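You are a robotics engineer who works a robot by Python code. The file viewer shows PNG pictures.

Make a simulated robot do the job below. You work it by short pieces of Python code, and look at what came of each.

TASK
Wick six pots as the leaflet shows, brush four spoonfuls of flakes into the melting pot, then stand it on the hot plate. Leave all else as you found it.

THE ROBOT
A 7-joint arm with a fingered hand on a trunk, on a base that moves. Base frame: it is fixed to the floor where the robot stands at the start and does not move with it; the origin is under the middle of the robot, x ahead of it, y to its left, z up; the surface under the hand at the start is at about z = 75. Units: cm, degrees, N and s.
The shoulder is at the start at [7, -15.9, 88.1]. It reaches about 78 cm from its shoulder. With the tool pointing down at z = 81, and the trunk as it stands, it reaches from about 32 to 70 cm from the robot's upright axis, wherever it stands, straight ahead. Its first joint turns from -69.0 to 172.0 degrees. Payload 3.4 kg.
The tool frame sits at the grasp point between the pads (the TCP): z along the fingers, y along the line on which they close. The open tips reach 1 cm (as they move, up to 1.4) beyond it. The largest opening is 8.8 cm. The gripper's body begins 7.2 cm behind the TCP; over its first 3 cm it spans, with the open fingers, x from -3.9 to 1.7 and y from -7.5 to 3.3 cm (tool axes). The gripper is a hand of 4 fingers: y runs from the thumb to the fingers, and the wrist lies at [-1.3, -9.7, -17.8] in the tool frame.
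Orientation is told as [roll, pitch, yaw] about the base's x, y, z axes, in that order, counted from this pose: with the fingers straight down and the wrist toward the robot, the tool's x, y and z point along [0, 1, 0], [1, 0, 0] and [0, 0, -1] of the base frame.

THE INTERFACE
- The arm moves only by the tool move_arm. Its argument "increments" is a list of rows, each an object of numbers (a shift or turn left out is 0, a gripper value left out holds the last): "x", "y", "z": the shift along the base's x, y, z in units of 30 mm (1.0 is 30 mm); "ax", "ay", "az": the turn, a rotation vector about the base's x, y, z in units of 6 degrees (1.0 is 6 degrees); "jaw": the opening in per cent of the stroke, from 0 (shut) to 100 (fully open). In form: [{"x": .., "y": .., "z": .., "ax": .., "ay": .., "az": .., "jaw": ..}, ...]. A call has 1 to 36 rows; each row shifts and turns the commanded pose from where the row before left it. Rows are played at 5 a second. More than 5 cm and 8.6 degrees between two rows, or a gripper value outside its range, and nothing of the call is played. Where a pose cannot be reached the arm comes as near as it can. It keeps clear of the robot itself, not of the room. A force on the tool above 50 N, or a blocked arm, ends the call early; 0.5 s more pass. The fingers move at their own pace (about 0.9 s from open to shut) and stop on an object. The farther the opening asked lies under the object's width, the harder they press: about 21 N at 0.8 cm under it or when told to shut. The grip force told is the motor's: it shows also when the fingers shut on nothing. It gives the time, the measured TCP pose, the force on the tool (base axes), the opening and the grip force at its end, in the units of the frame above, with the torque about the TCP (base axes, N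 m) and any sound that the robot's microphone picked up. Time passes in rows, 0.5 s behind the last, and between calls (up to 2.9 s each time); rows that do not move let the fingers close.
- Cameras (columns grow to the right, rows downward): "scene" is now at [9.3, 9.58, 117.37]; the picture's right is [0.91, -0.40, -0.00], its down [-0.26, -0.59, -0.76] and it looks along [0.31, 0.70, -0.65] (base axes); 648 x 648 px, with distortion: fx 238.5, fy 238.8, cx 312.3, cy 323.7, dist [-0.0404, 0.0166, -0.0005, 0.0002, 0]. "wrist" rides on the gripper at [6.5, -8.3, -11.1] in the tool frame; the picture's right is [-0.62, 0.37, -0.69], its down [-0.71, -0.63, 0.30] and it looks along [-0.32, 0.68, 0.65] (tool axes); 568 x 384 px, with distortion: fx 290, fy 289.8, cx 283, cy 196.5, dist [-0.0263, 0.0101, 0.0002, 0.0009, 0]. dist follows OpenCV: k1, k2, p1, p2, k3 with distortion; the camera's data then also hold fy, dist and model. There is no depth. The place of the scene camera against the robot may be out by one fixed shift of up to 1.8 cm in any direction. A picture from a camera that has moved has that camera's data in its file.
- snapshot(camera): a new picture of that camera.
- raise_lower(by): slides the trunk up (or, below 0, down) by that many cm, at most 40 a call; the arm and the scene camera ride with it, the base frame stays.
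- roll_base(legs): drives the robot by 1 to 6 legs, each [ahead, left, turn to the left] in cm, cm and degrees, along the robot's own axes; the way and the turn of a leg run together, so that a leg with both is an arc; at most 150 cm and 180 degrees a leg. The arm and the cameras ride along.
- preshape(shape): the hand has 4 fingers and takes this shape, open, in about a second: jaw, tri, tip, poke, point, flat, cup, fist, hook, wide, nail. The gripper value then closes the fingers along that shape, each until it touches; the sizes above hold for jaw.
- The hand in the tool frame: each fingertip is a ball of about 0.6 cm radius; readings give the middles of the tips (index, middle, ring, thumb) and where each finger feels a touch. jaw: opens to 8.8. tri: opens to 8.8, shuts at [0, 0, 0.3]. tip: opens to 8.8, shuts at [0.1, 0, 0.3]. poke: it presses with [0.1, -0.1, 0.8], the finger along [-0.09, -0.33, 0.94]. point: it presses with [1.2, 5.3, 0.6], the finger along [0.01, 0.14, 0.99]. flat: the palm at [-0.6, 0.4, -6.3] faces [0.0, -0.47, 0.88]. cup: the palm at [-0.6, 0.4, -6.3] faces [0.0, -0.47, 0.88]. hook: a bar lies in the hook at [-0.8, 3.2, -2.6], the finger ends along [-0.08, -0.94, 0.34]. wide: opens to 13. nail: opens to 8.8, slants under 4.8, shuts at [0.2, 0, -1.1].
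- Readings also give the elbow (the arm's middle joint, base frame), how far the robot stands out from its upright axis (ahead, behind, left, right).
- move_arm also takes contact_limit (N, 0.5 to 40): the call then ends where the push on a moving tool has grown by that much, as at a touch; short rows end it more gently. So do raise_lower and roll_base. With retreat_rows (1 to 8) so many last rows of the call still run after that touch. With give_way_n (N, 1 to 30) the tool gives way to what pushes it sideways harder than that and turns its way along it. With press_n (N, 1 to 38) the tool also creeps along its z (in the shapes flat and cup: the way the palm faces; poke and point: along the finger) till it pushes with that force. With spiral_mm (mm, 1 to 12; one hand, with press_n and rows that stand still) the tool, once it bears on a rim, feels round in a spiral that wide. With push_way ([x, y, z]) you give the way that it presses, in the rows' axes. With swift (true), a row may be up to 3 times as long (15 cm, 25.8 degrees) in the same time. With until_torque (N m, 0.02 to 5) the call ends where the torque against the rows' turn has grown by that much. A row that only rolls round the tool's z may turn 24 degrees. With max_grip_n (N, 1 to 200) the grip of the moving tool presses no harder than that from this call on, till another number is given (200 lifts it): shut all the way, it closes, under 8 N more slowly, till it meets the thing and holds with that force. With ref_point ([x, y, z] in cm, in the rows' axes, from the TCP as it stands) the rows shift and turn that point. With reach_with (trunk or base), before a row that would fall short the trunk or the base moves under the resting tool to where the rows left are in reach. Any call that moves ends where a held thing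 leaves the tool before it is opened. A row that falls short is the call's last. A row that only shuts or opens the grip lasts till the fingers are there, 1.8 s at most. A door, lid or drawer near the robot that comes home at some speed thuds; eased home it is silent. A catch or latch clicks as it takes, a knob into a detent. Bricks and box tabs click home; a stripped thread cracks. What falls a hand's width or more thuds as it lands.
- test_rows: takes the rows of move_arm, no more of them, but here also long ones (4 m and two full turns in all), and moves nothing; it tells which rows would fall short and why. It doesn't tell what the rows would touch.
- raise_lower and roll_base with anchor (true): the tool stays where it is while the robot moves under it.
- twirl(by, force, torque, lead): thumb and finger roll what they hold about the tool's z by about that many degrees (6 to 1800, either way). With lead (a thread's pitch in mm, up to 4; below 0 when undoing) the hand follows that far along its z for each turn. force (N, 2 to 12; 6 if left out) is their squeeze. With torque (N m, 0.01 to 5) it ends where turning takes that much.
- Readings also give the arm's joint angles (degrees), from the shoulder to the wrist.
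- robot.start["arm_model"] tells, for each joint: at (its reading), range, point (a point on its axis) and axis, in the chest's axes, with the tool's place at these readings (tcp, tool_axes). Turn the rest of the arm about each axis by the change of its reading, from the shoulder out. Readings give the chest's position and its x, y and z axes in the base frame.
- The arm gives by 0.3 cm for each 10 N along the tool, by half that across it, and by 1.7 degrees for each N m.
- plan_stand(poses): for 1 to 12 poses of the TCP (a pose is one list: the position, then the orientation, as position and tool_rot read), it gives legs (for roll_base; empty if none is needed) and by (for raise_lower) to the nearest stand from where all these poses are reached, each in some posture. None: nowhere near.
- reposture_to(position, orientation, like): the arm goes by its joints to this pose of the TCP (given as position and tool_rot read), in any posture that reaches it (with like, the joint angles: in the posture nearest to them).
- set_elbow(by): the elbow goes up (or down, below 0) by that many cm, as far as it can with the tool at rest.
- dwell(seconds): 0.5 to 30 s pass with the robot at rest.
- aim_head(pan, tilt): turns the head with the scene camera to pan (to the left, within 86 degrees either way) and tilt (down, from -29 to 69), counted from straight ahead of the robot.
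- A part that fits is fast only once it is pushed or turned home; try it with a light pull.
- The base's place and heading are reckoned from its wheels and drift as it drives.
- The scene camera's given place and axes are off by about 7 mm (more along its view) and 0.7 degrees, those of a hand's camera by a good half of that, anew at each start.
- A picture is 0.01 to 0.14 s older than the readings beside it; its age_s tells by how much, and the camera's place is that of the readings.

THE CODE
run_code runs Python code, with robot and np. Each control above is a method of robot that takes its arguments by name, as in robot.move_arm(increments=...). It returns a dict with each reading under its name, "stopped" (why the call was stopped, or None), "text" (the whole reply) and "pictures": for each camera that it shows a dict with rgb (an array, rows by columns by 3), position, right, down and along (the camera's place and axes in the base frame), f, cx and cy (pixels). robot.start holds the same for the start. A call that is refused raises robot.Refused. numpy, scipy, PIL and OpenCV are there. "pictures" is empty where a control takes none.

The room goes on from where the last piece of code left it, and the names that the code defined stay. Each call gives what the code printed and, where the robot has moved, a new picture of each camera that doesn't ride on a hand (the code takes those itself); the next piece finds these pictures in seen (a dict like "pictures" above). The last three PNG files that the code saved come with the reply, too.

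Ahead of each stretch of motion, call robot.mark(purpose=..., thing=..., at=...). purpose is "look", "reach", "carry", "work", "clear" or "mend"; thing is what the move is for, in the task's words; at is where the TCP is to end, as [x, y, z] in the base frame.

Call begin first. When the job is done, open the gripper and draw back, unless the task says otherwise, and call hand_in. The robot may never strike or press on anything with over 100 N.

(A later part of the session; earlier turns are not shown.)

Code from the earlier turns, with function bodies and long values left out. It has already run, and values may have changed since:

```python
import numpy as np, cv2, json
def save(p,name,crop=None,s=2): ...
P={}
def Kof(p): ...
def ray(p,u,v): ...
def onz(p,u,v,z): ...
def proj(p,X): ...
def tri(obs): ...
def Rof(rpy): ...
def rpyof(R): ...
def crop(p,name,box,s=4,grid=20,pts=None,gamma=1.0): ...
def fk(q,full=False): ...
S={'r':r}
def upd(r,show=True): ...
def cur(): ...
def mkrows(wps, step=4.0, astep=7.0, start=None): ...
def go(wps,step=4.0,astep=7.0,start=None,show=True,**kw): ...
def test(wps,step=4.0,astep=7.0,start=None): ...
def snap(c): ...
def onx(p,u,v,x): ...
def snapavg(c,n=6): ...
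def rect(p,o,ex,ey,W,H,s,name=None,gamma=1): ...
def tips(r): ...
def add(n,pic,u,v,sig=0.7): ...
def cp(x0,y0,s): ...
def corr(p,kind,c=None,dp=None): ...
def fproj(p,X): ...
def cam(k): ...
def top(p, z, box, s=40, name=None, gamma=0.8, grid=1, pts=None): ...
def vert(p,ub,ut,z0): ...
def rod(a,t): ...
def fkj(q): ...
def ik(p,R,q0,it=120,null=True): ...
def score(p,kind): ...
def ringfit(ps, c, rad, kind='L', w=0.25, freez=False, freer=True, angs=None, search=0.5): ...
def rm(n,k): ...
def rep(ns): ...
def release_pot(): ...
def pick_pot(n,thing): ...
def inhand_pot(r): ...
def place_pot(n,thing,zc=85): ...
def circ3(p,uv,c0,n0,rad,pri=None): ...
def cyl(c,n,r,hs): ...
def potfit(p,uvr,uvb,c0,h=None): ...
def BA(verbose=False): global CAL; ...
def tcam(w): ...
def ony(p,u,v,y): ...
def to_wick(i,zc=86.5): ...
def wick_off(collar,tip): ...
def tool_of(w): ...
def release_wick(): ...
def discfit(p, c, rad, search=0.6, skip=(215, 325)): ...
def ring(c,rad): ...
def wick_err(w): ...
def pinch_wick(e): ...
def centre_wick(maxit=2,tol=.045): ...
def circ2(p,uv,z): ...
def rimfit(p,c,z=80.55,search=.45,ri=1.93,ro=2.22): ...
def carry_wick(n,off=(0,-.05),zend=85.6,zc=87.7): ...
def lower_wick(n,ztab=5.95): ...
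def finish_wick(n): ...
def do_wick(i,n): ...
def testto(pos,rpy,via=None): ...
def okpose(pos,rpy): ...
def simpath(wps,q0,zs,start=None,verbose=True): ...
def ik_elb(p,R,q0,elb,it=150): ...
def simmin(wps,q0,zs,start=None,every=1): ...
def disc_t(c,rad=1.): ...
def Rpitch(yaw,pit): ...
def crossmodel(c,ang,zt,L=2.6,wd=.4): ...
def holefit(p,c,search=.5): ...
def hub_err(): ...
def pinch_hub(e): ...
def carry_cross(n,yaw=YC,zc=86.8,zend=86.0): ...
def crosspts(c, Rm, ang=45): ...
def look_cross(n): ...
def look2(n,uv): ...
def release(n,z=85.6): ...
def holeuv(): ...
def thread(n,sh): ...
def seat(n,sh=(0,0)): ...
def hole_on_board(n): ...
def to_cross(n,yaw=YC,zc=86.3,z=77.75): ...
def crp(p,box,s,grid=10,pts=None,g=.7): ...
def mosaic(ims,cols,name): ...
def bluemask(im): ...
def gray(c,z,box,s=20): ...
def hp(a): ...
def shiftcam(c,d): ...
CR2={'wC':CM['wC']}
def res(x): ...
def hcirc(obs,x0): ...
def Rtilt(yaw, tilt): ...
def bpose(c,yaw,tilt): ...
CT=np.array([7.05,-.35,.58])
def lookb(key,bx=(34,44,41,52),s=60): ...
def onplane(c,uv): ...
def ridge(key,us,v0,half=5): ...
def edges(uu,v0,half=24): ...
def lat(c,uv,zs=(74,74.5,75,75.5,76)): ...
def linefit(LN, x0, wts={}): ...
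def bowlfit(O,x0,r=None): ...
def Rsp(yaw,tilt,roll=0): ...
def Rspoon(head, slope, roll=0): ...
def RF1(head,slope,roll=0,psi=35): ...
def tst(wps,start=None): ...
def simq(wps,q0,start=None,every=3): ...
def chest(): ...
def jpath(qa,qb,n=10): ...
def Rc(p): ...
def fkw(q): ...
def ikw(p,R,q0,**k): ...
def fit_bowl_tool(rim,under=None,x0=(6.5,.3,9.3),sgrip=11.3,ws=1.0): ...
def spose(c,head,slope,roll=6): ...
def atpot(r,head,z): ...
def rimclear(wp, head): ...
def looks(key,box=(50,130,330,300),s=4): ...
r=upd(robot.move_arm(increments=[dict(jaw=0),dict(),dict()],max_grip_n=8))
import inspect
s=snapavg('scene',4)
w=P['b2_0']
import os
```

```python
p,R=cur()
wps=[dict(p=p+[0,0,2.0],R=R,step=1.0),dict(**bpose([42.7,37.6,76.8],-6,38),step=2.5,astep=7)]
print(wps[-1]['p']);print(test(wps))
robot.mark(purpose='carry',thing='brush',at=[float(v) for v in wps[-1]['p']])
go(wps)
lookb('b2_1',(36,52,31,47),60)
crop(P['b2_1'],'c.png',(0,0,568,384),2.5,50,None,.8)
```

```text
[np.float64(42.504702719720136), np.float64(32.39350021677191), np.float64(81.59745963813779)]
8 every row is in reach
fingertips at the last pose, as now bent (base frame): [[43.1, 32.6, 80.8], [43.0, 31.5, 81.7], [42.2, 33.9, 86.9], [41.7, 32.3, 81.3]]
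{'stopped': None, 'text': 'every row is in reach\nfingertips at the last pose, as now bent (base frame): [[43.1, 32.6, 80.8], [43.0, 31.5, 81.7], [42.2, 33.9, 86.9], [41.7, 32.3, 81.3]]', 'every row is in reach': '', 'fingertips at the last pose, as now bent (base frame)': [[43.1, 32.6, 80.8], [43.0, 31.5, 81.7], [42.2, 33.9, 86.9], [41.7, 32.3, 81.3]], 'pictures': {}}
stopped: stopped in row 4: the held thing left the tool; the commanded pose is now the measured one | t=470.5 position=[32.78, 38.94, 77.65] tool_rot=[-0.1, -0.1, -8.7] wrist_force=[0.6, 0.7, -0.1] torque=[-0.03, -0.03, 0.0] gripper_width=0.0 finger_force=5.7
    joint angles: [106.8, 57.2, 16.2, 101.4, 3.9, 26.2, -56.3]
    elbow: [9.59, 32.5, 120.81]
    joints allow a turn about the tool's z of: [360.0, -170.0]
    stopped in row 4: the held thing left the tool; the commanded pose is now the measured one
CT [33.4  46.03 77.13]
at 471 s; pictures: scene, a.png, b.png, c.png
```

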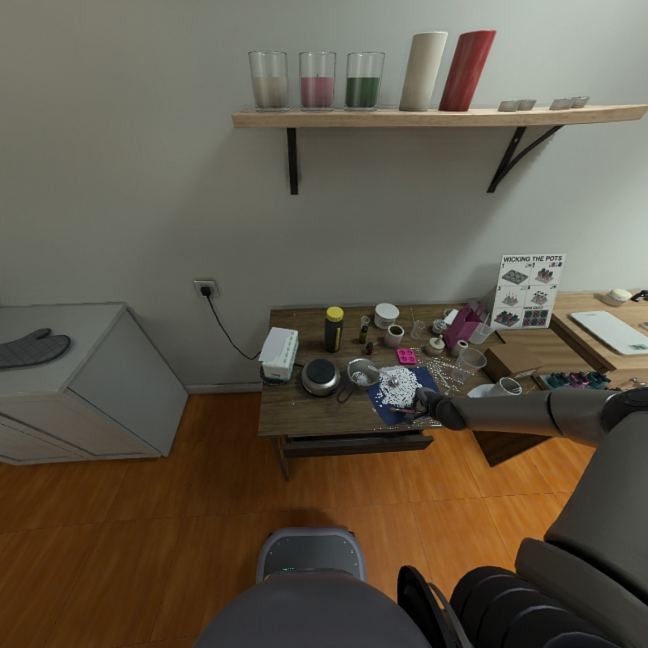

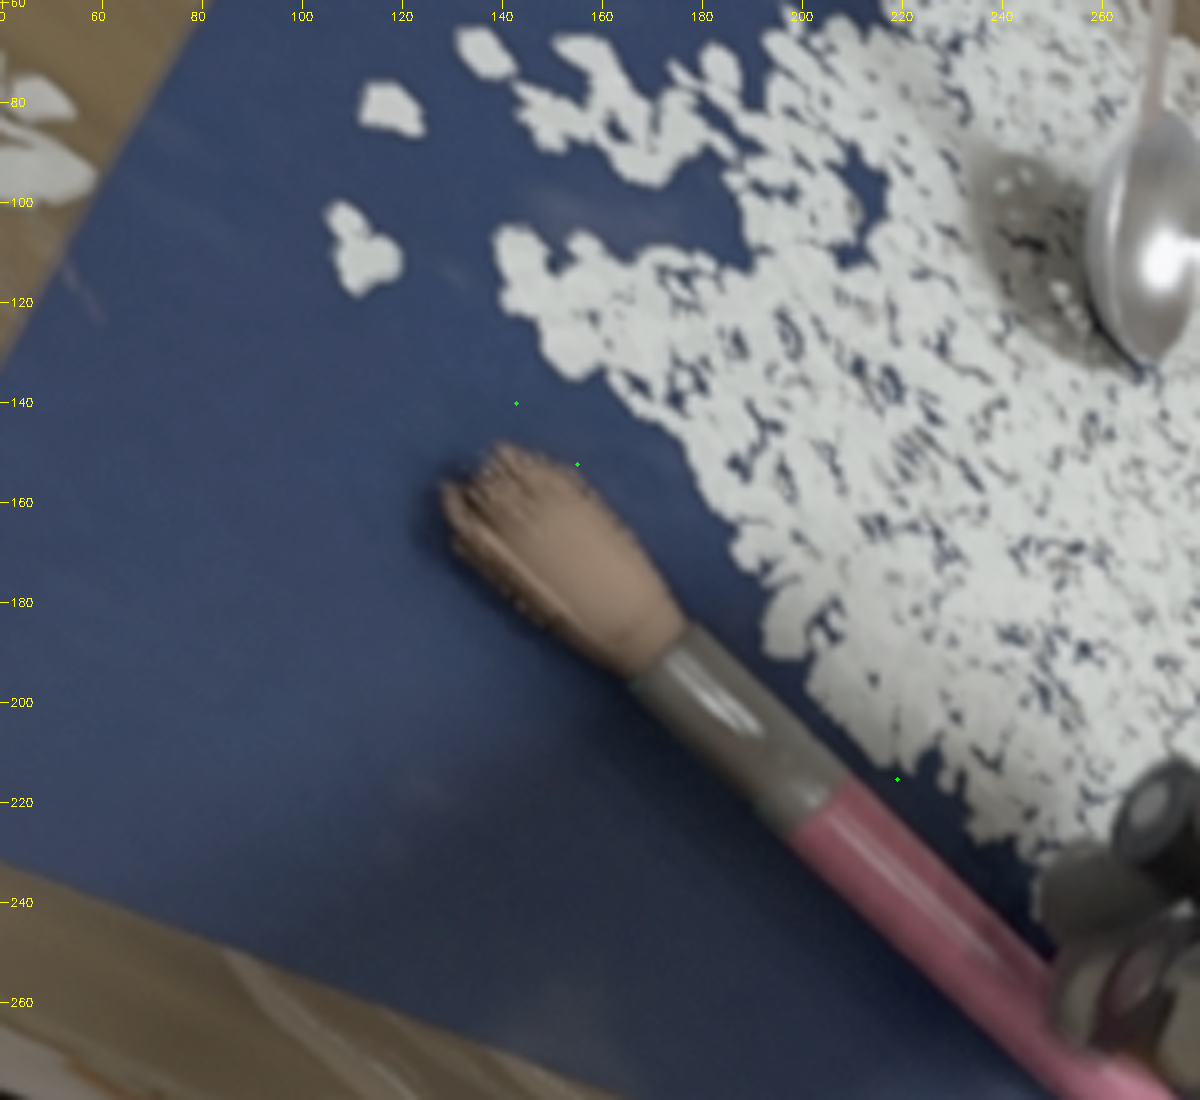

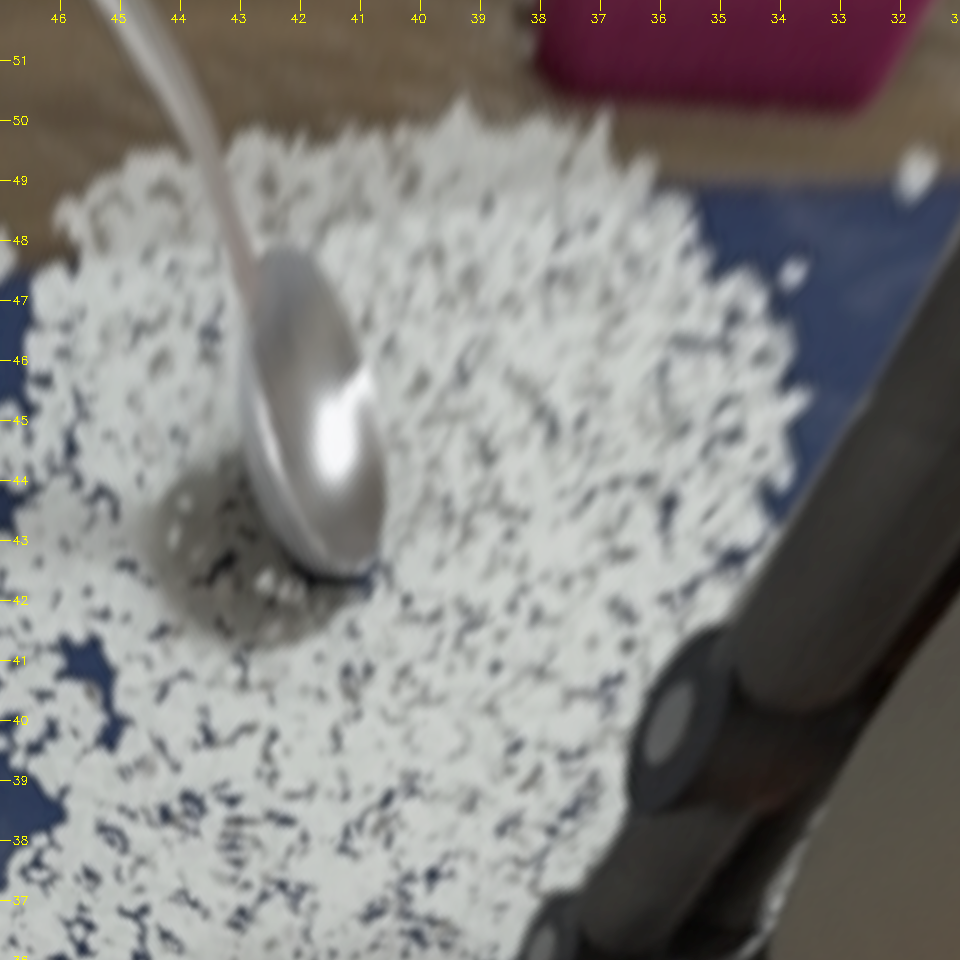

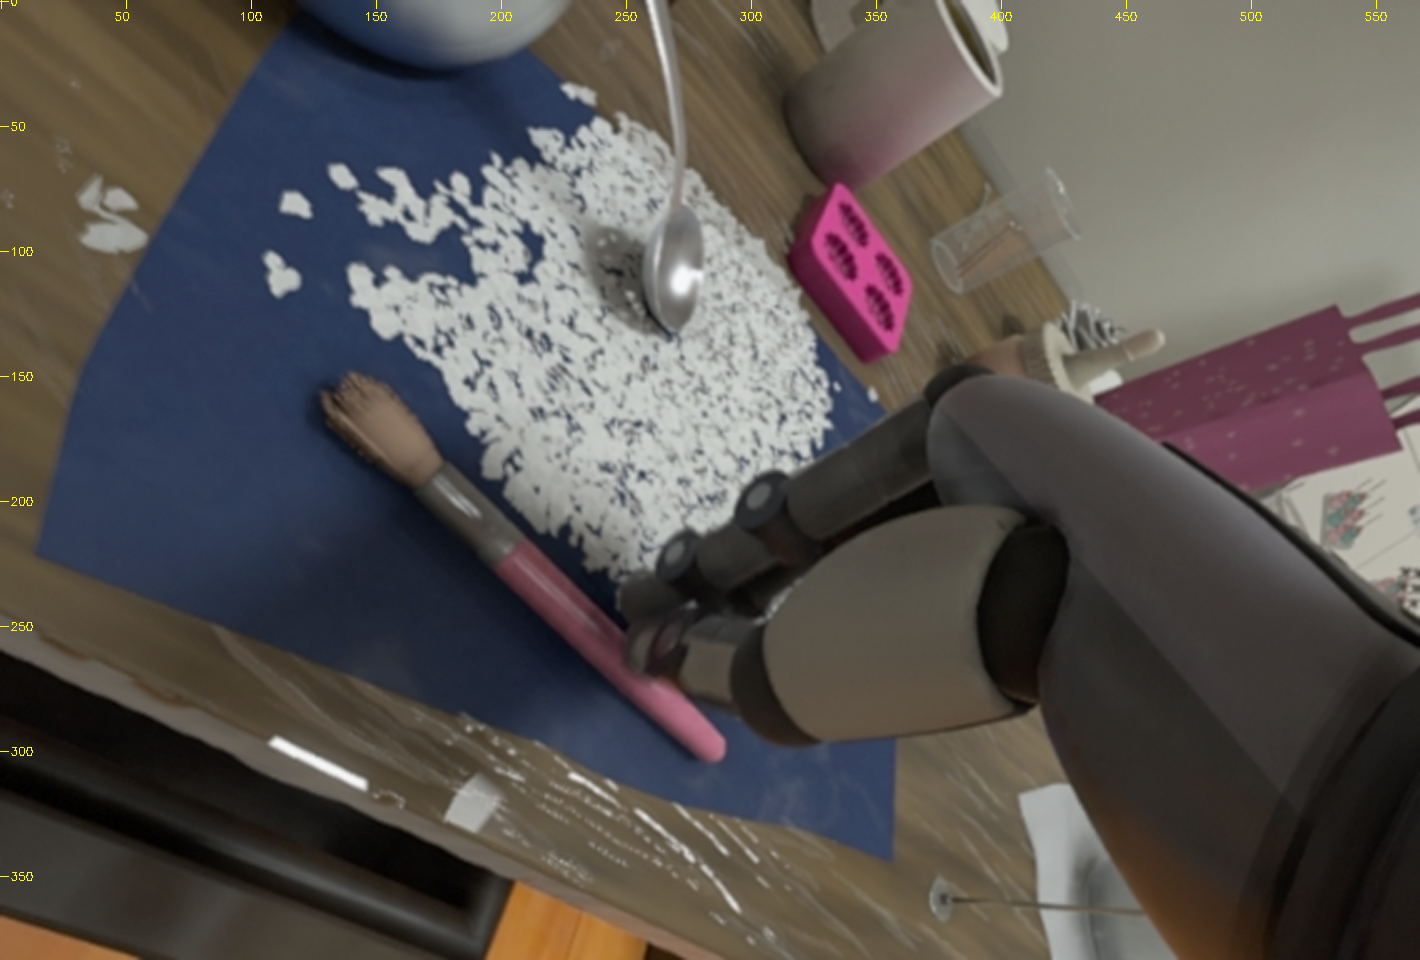

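```python
c=CR2['b2_1']
top(c,75.5,(29,38,32,48),70,'a.png',.7,grid=1)
pt,Rt=tool_of(P['b2_1']);print(pt,cur())
for px in [(283,298),(205,221),(172,191),(137,156)]:
    print(px,onz(c,px,75.5) if True else 0)
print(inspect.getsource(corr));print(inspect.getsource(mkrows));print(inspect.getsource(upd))
```

```text
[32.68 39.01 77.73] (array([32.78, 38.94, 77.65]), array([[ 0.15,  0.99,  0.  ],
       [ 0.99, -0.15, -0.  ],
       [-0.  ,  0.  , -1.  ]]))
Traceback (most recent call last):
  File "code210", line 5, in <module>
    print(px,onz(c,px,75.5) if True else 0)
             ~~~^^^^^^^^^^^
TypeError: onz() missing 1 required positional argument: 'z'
at 471 s; pictures: a.png
```

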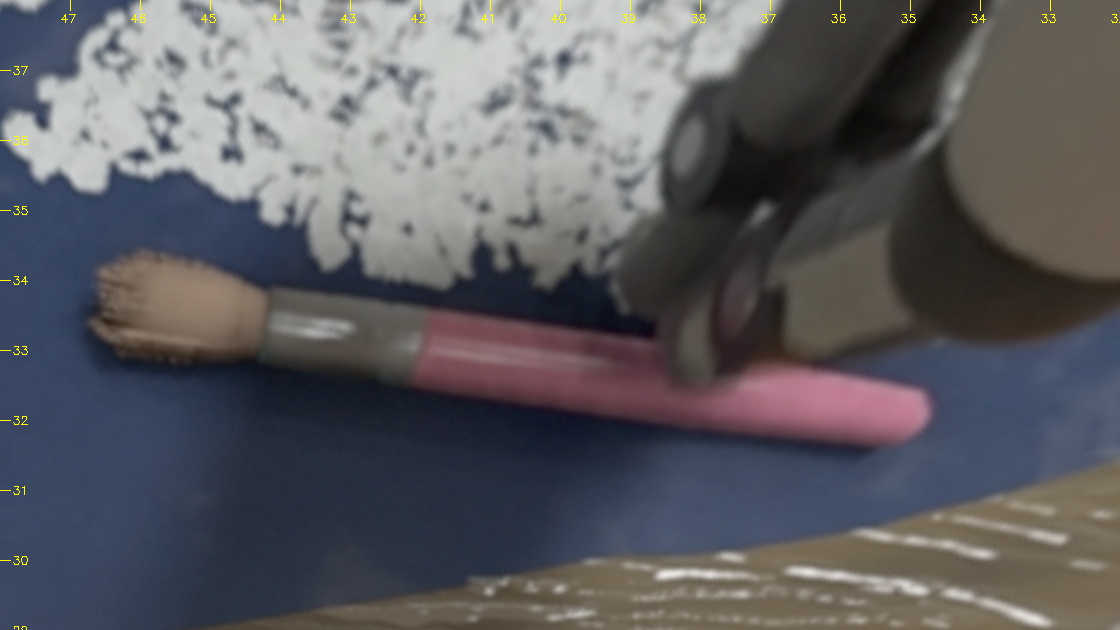

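```python
robot.mark(purpose='mend',thing='brush',at=[32.75,39.05,76.05])
R0=Rof([0,0,-8.2])
go([dict(p=[32.75,39.05,77.5],R=R0,jaw=17,n=2),dict(p=[32.75,39.05,76.05],R=R0,jaw=17,step=.5),dict(p=[32.75,39.05,76.05],R=R0,jaw=17,n=2)])
r=S['r'];print(r['fingertips'],r['touch'],r.get('mean force'))
lookb('b2_2');crop(P['b2_2'],'b.png',(190,190,330,310),8,10,None,.6)
```

```text
stopped: None | t=472.8 position=[32.63, 39.02, 76.18] tool_rot=[0.0, 0.0, 0.0] wrist_force=[0.0, -0.2, 0.7] torque=[-0.03, -0.01, -0.01] gripper_width=1.35 finger_force=0.0
    mean force: [0.34, -0.19, -0.04]
    joint angles: [101.5, 59.6, 20.6, 97.4, -5.9, 19.7, -57.0]
    elbow: [9.03, 32.1, 119.39]
    joints allow a turn about the tool's z of: [330.0, -160.0]
Traceback (most recent call last):
  File "code211", line 4, in <module>
    r=S['r'];print(r['fingertips'],r['touch'],r.get('mean force'))
                                   ~^^^^^^^^^
KeyError: 'touch'
at 473 s; pictures: scene
```

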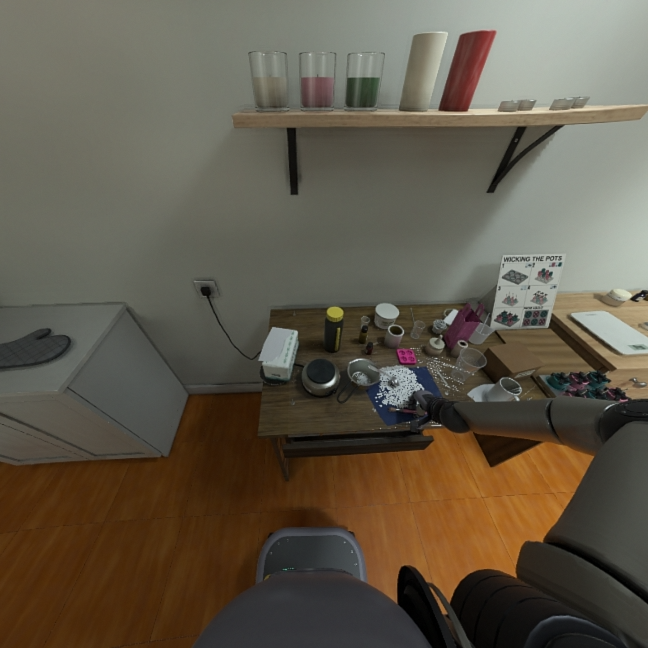

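```python
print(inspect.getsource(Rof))
R0=np.array([[0,1,0],[1,0,0],[0,0,-1.]])
print(cur(),Rof([0,0,-8.6]))
r=S['r'];print(r['fingertips'],r.get('touch'),r.get('mean force'))
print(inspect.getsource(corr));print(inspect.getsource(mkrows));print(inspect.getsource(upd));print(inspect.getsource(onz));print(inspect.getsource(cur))
lookb('b2_2');crop(P['b2_2'],'b.png',(190,190,330,310),8,10,None,.6)
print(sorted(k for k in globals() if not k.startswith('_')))
```

```text
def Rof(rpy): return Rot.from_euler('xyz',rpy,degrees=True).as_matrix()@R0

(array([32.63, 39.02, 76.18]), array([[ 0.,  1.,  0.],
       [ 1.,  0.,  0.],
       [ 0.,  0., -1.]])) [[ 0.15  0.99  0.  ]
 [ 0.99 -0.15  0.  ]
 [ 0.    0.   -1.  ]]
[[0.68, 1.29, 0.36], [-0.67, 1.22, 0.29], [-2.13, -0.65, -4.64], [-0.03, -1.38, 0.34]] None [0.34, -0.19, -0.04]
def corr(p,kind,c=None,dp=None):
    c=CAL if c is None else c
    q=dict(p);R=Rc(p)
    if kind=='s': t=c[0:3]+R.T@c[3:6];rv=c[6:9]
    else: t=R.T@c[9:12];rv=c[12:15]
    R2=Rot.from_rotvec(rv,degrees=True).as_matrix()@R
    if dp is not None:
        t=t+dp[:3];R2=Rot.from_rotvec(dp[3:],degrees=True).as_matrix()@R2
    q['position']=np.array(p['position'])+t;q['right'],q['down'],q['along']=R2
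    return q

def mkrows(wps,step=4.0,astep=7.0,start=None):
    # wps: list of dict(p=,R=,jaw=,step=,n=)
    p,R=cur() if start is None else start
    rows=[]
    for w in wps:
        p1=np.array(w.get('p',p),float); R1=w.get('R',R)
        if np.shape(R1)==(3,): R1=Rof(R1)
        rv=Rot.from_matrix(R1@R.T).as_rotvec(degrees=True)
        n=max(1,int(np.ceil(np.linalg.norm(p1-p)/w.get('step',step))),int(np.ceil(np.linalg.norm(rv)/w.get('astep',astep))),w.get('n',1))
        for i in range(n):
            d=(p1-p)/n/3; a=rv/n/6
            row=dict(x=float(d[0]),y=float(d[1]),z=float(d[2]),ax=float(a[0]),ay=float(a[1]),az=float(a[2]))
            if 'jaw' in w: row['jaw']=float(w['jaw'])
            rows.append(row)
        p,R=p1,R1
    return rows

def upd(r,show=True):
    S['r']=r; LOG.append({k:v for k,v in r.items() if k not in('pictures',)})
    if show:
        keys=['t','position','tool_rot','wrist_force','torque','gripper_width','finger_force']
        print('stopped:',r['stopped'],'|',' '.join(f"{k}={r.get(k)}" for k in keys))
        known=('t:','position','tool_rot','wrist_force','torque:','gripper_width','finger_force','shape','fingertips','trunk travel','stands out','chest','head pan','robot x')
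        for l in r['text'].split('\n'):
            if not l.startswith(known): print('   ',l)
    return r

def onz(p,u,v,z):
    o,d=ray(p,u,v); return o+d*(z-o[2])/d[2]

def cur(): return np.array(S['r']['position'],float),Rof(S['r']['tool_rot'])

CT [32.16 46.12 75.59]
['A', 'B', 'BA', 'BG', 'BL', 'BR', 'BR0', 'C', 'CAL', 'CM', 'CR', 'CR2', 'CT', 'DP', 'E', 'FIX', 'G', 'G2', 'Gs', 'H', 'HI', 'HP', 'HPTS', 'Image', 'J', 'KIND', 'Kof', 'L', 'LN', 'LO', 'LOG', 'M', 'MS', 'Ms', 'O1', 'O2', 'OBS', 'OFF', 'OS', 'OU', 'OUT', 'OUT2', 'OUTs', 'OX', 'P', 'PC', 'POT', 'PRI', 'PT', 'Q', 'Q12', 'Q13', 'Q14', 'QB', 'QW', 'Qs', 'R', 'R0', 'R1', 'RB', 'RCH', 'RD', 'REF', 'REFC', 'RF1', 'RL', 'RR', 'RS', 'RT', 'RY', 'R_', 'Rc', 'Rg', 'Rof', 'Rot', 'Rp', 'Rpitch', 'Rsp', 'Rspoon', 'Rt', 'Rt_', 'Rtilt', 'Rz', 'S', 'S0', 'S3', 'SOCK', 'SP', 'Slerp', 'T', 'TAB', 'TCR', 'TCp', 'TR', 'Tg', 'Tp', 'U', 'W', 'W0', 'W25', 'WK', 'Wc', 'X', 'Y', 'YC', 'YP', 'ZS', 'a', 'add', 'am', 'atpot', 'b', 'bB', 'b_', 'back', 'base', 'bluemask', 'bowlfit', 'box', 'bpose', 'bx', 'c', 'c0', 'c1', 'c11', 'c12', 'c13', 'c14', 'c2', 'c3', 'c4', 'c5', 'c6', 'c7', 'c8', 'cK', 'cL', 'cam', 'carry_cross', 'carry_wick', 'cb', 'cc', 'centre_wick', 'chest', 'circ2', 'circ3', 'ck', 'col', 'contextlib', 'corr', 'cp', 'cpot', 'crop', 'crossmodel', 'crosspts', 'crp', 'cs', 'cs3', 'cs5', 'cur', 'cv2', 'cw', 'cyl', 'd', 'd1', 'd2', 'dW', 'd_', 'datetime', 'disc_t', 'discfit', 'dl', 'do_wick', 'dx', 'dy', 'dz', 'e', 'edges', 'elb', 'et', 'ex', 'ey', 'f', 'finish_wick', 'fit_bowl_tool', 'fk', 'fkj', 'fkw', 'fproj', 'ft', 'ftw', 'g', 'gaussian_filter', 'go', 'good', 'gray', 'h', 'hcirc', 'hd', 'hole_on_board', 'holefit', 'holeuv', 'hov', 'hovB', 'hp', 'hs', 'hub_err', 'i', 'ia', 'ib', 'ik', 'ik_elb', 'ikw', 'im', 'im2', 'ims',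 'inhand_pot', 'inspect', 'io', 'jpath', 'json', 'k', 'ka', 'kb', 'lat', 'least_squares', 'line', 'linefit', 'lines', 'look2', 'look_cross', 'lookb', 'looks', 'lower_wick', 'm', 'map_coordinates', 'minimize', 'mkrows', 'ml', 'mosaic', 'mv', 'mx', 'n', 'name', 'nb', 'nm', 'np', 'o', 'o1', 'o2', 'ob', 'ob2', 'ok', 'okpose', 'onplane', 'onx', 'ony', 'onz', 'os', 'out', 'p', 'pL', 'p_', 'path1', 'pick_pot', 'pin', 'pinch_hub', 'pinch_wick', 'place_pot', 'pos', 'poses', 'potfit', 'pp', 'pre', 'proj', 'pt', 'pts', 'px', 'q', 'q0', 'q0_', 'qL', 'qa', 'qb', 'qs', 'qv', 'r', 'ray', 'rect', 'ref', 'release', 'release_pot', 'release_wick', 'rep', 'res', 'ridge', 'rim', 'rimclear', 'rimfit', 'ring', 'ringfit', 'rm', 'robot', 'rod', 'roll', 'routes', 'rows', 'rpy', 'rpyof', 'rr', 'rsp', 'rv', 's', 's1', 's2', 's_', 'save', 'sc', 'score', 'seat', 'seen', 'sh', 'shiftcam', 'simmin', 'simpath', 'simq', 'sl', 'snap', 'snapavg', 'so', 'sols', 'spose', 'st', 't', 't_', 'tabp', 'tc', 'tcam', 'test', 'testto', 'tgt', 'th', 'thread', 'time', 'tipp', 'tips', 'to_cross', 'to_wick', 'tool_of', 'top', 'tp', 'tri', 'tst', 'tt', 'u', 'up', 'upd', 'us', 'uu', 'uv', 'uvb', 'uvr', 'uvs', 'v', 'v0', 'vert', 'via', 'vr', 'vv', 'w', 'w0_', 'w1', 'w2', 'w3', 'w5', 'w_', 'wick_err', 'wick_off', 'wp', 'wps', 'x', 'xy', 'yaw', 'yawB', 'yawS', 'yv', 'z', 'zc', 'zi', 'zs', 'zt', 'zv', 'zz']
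at 476 s; pictures: a.png, b.png
```

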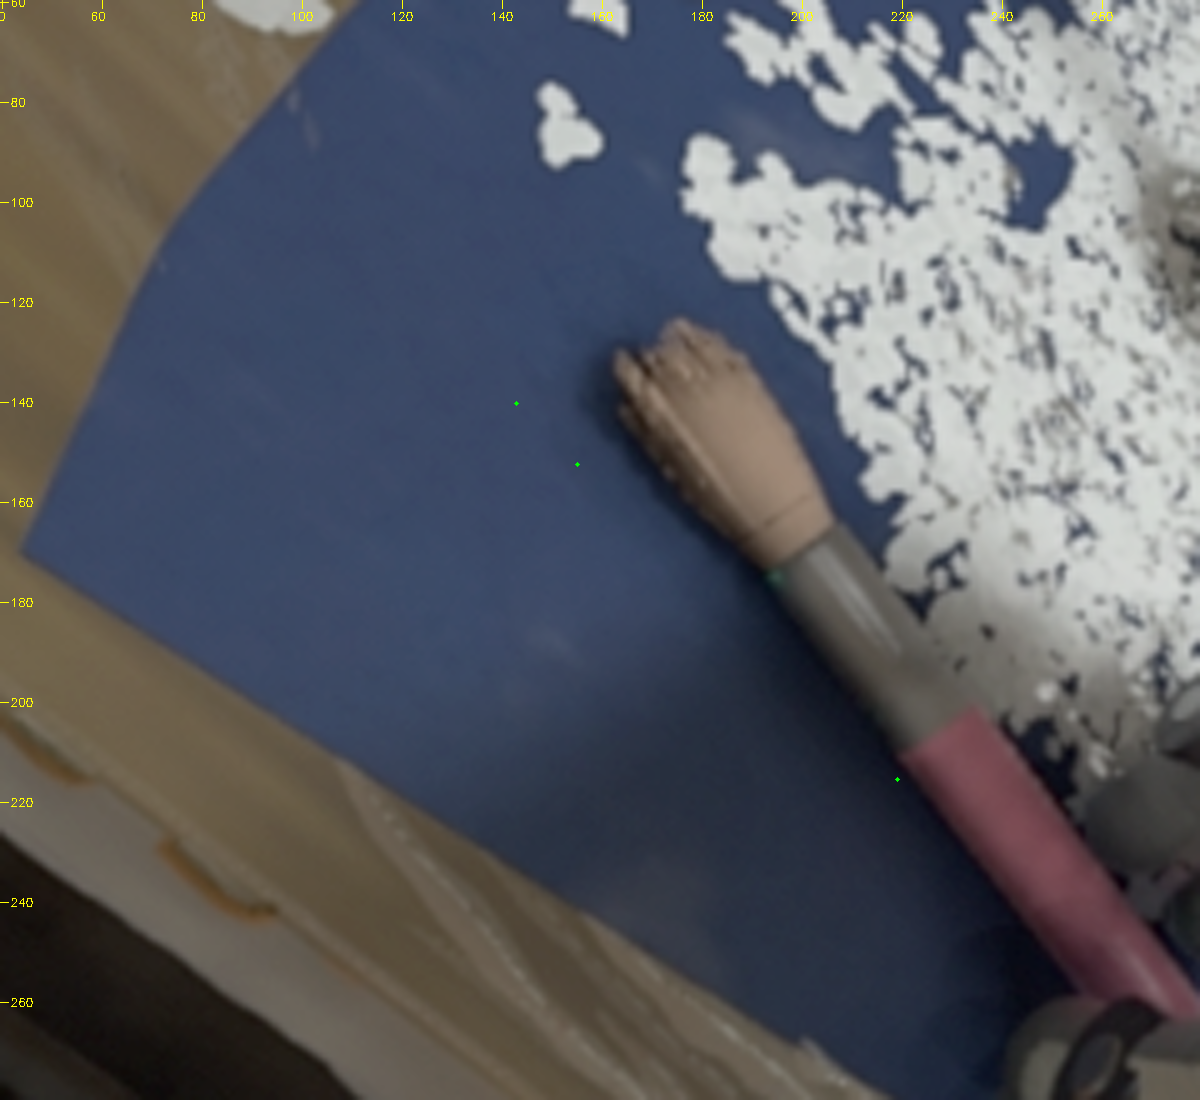

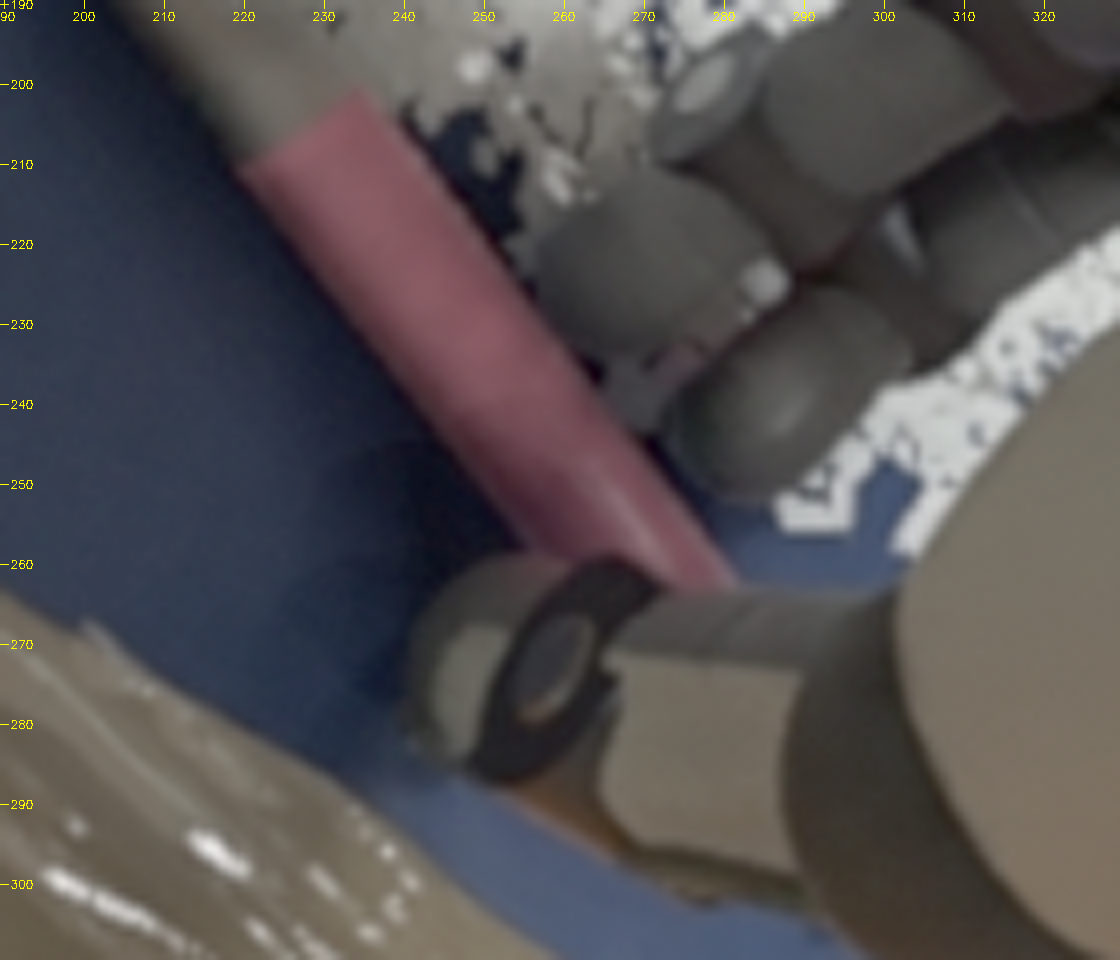

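```python
p,R=cur()
Rb=Rof([0,0,-8.2]);pb=p+[0.05,0,-.17]
robot.mark(purpose='reach',thing='brush',at=[float(v) for v in pb])
go([dict(p=pb,R=Rb,jaw=17,n=2),dict(p=pb,R=Rb,jaw=17,n=1),dict(p=pb,R=Rb,jaw=0,n=1),dict(p=pb,R=Rb,jaw=0,n=2)],max_grip_n=8)
r=S['r'];print(r['fingertips'],r.get('touch'),r.get('mean force'))
lookb('b2_3');crop(P['b2_3'],'b.png',(190,190,330,310),8,10,None,.6)
```

```text
stopped: None | t=478.4 position=[32.63, 39.09, 76.02] tool_rot=[0.2, 0.0, -8.2] wrist_force=[-0.5, -0.2, 3.0] torque=[0.01, -0.02, -0.01] gripper_width=0.0 finger_force=8.2
    mean force: [-0.3, 0.09, 2.87]
    touch: [[0.81, 0.34, 0.44], [-0.68, 0.36, 0.48], -, [0.0, -0.49, 0.48]]
    joint angles: [101.7, 57.2, 19.6, 98.8, 0.8, 25.8, -54.3]
    elbow: [9.9, 32.64, 119.62]
    joints allow a turn about the tool's z of: [220.0, -160.0]
[[0.86, 0.72, 0.41], [-0.64, 0.71, 0.34], [-2.08, -0.61, -4.95], [-0.01, -0.97, 0.26]] [[0.81, 0.34, 0.44], [-0.68, 0.36, 0.48], None, [0.0, -0.49, 0.48]] [-0.3, 0.09, 2.87]
CT [33.4  46.27 75.5 ]
at 479 s; pictures: scene, a.png, b.png
```

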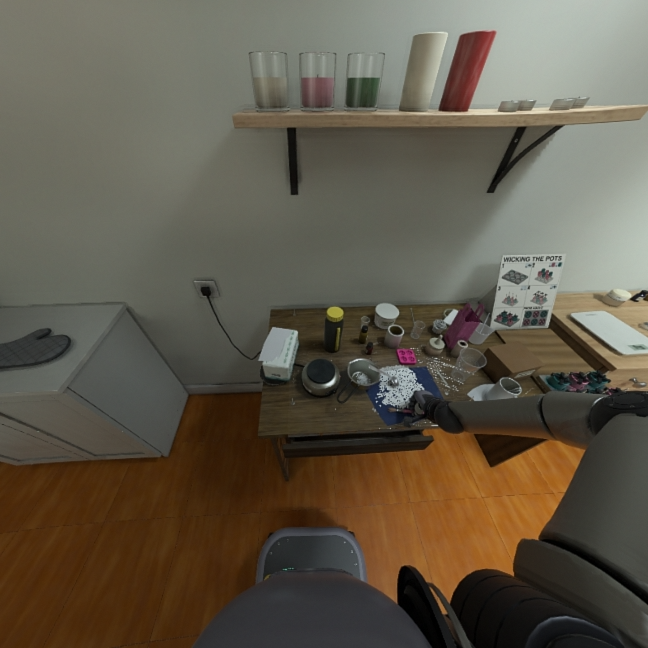

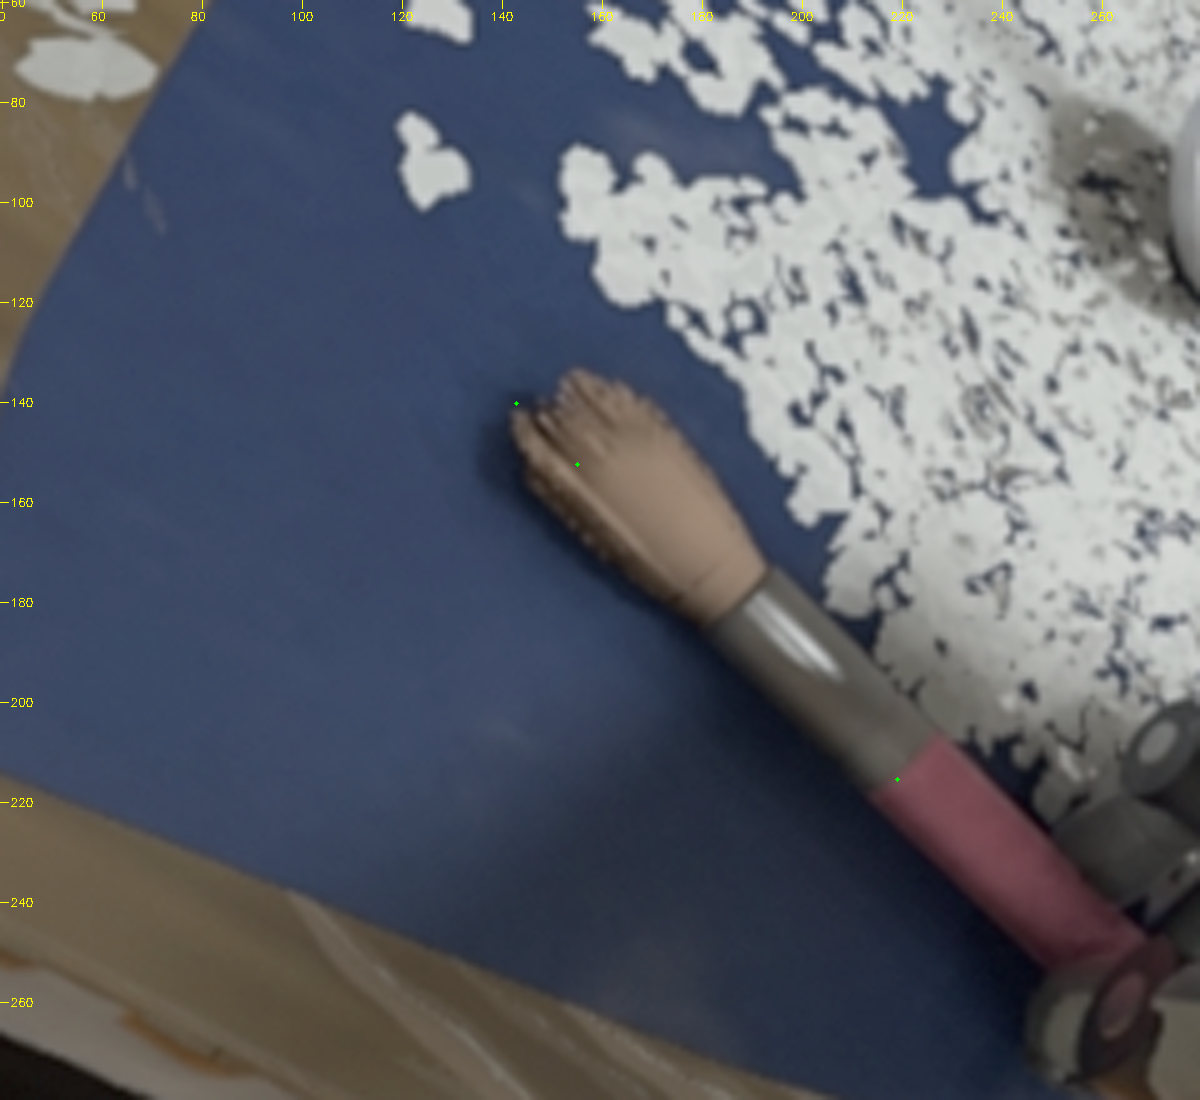

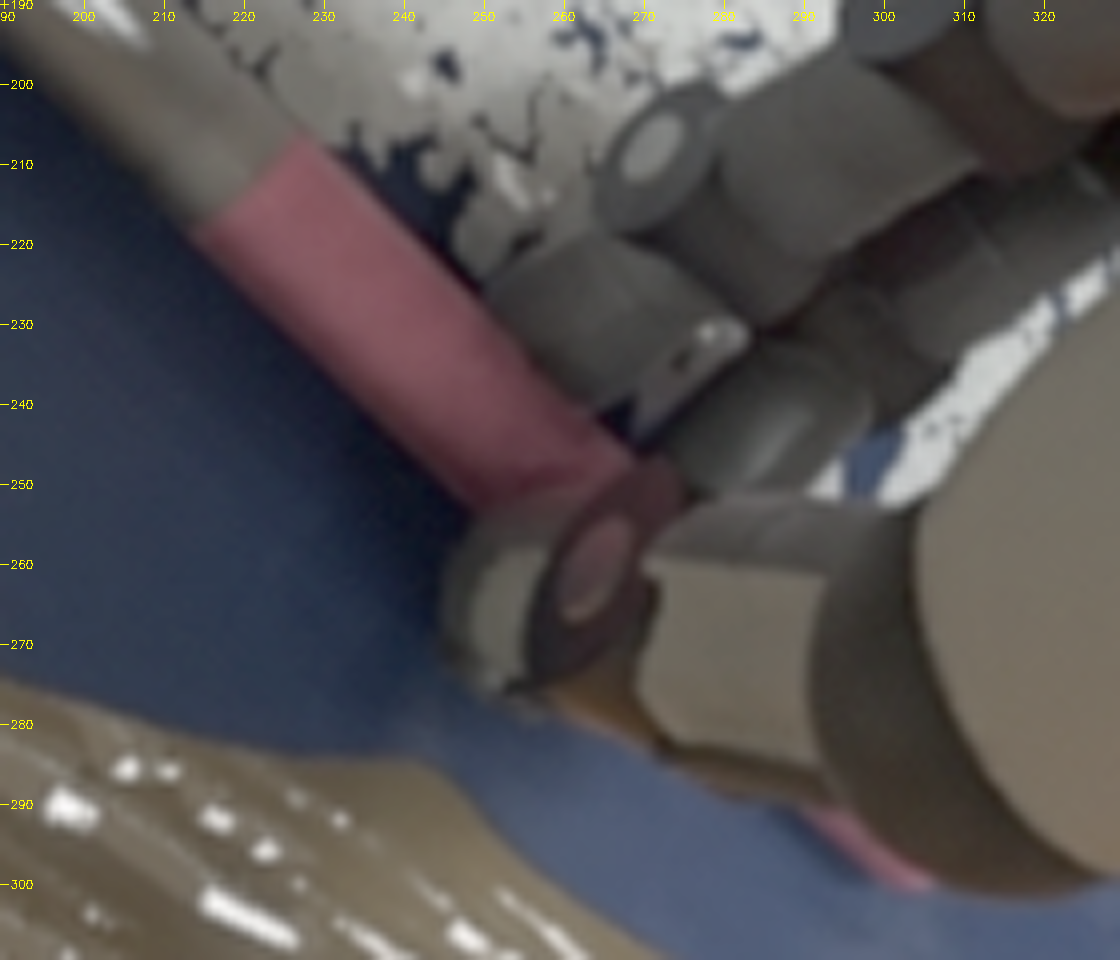

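```python
p,R=cur()
robot.mark(purpose='carry',thing='brush',at=[42.5,32.4,81.6])
go([dict(p=p+[0,0,1.0],R=R,step=.4)])
r=S['r'];print(r['fingertips'],r.get('touch'),r.get('mean force'))
lookb('b2_4');crop(P['b2_4'],'b.png',(0,0,568,384),2.5,50,None,.7)
```

```text
stopped: None | t=480.0 position=[32.57, 38.97, 77.0] tool_rot=[0.2, 0.0, -8.1] wrist_force=[0.4, -0.6, -0.2] torque=[-0.01, 0.0, -0.01] gripper_width=0.0 finger_force=8.1
    touch: [[0.89, 0.35, 0.52], [-0.7, 0.38, 0.5], -, [0.04, -0.55, 0.5]]
    joint angles: [104.3, 57.5, 17.8, 100.2, 1.8, 25.8, -55.1]
    elbow: [9.66, 32.87, 120.19]
    joints allow a turn about the tool's z of: [360.0, -170.0]
[[0.86, 0.72, 0.41], [-0.75, 0.78, 0.43], [-2.04, -0.36, -5.52], [-0.01, -0.97, 0.26]] [[0.89, 0.35, 0.52], [-0.7, 0.38, 0.5], None, [0.04, -0.55, 0.5]] None
CT [33.34 46.18 76.29]
at 480 s; pictures: scene, a.png, b.png
```

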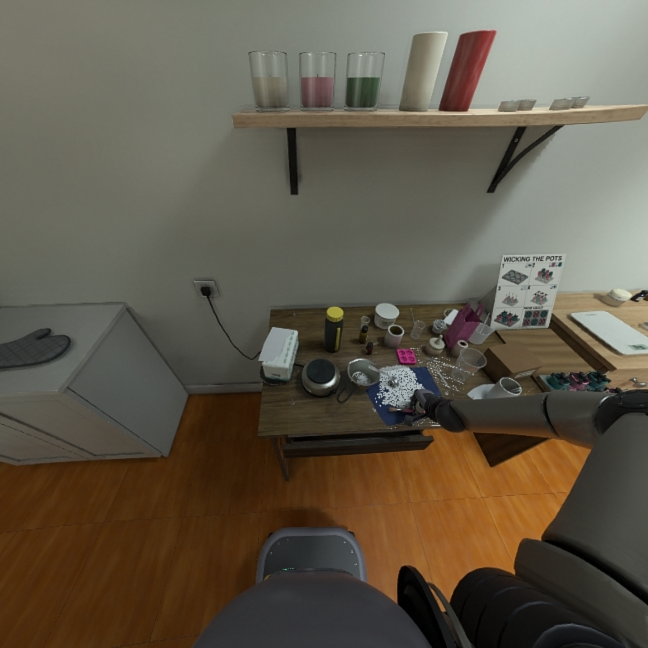

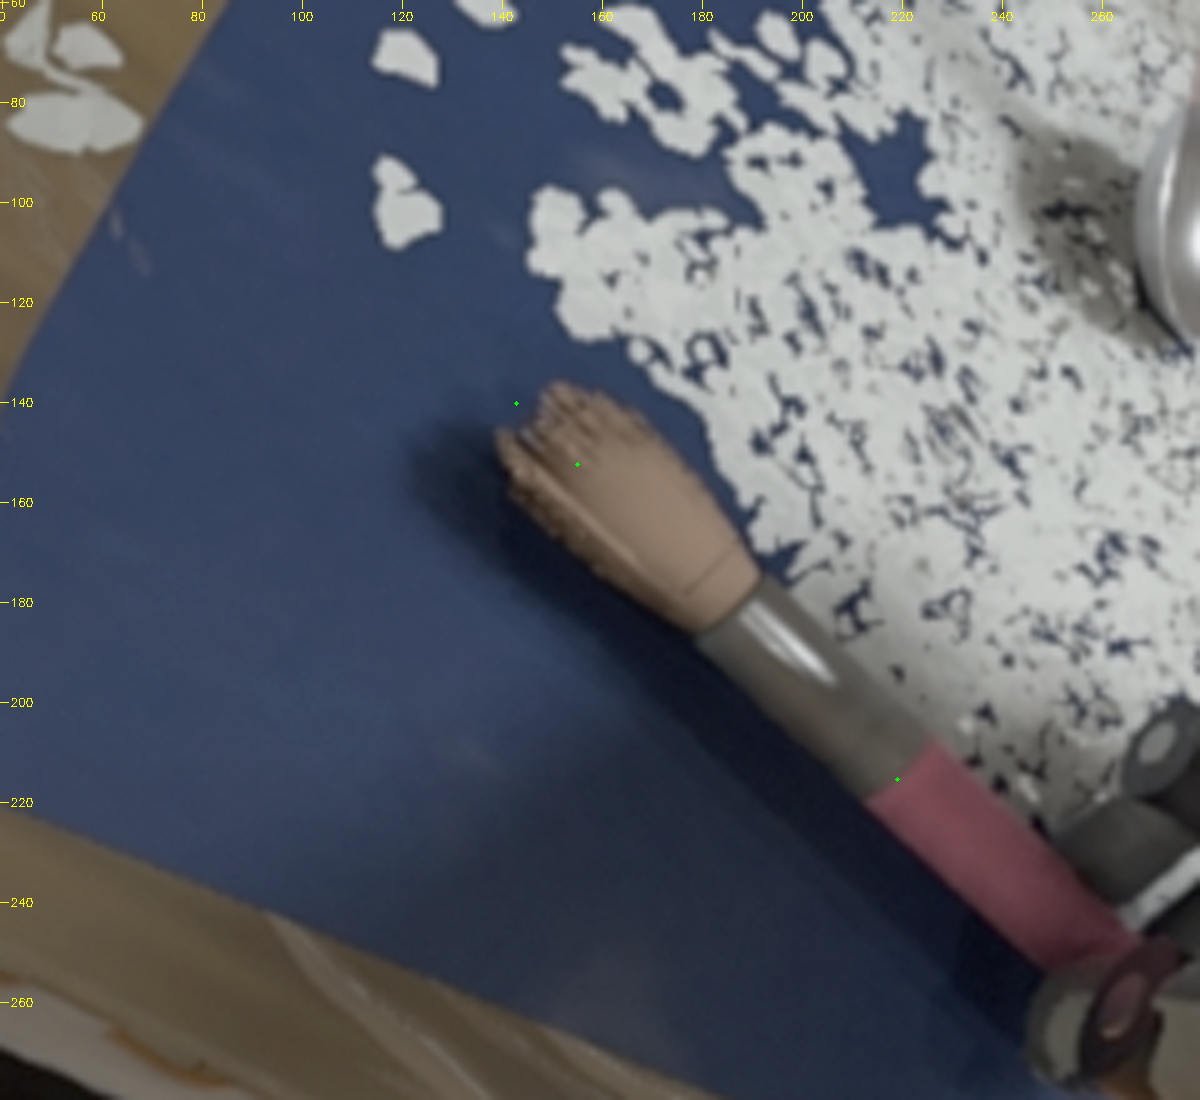

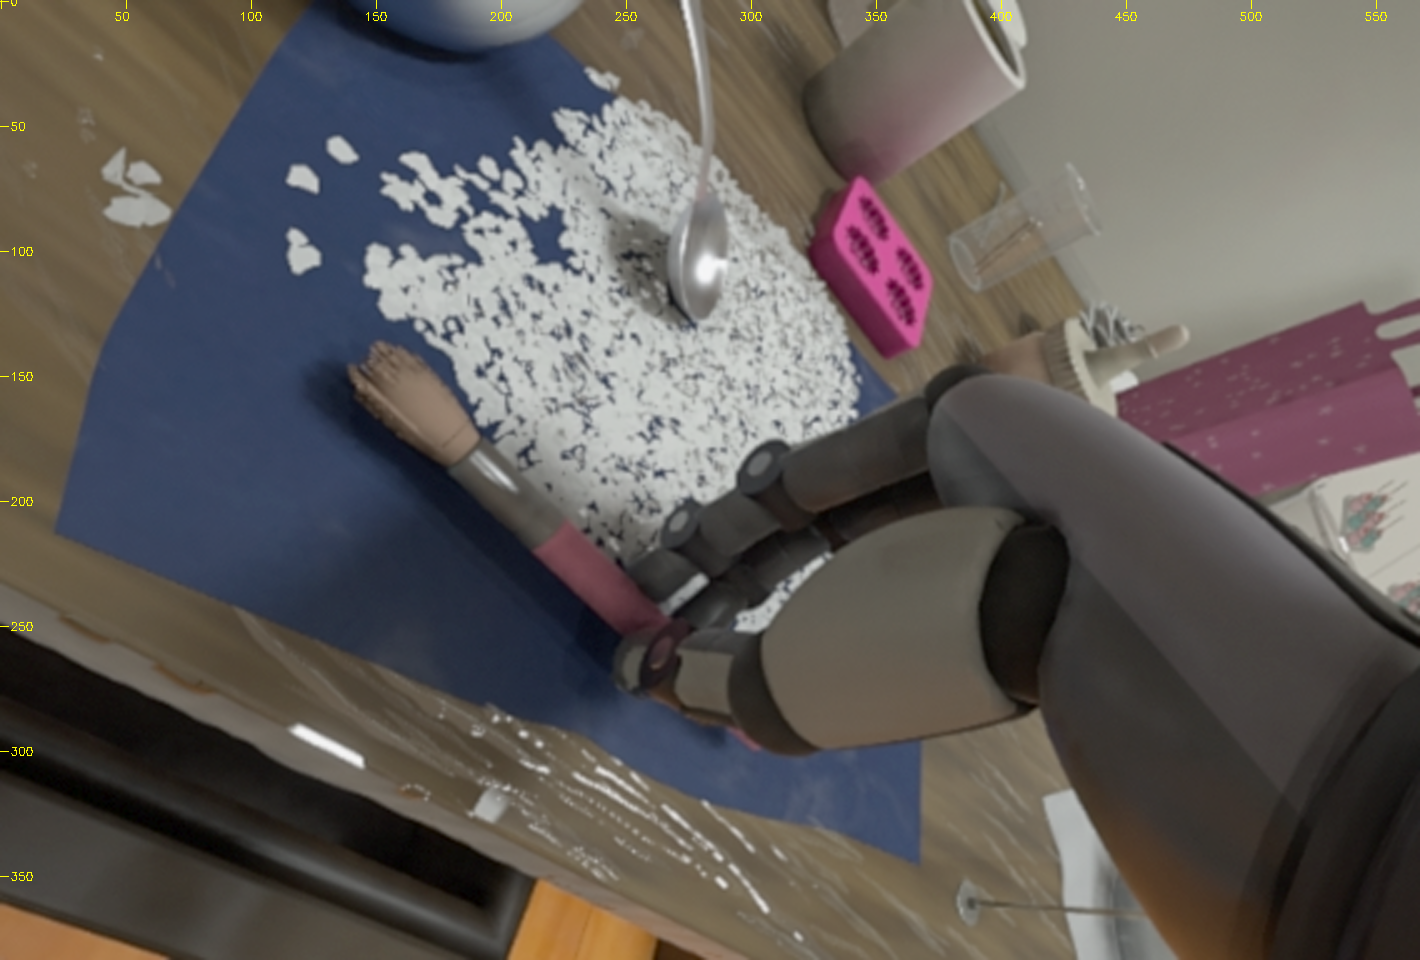

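```python
p,R=cur()
wps=[dict(p=p+[1,-.5,1.5],R=R,step=2.0),dict(**bpose([42.7,37.6,76.6],-6,38),step=2.5,astep=7)]
go(wps)
r=S['r'];print(r['fingertips'],r.get('touch'))
lookb('b2_5',(36,52,31,47),60)
crop(P['b2_5'],'c.png',(0,0,568,384),2.5,50,None,.8)
```

```text
stopped: None | t=483.6 position=[42.54, 32.64, 81.12] tool_rot=[-38.5, 0.2, -5.7] wrist_force=[-0.5, -0.6, -0.2] torque=[0.03, -0.02, 0.0] gripper_width=0.0 finger_force=7.8
    joint angles: [103.1, 18.3, -0.9, 80.3, 42.3, 34.5, -75.3]
    elbow: [20.5, 46.85, 122.12]
    joints allow a turn about the tool's z of: [80.0, -90.0]
[[0.73, 0.37, 0.29], [-0.74, 0.36, 0.15], [-2.12, -0.33, -5.5], [0.04, -0.06, 0.16]] None
CT [42.69 37.86 76.23]
at 484 s; pictures: scene, a.png, b.png, c.png
```

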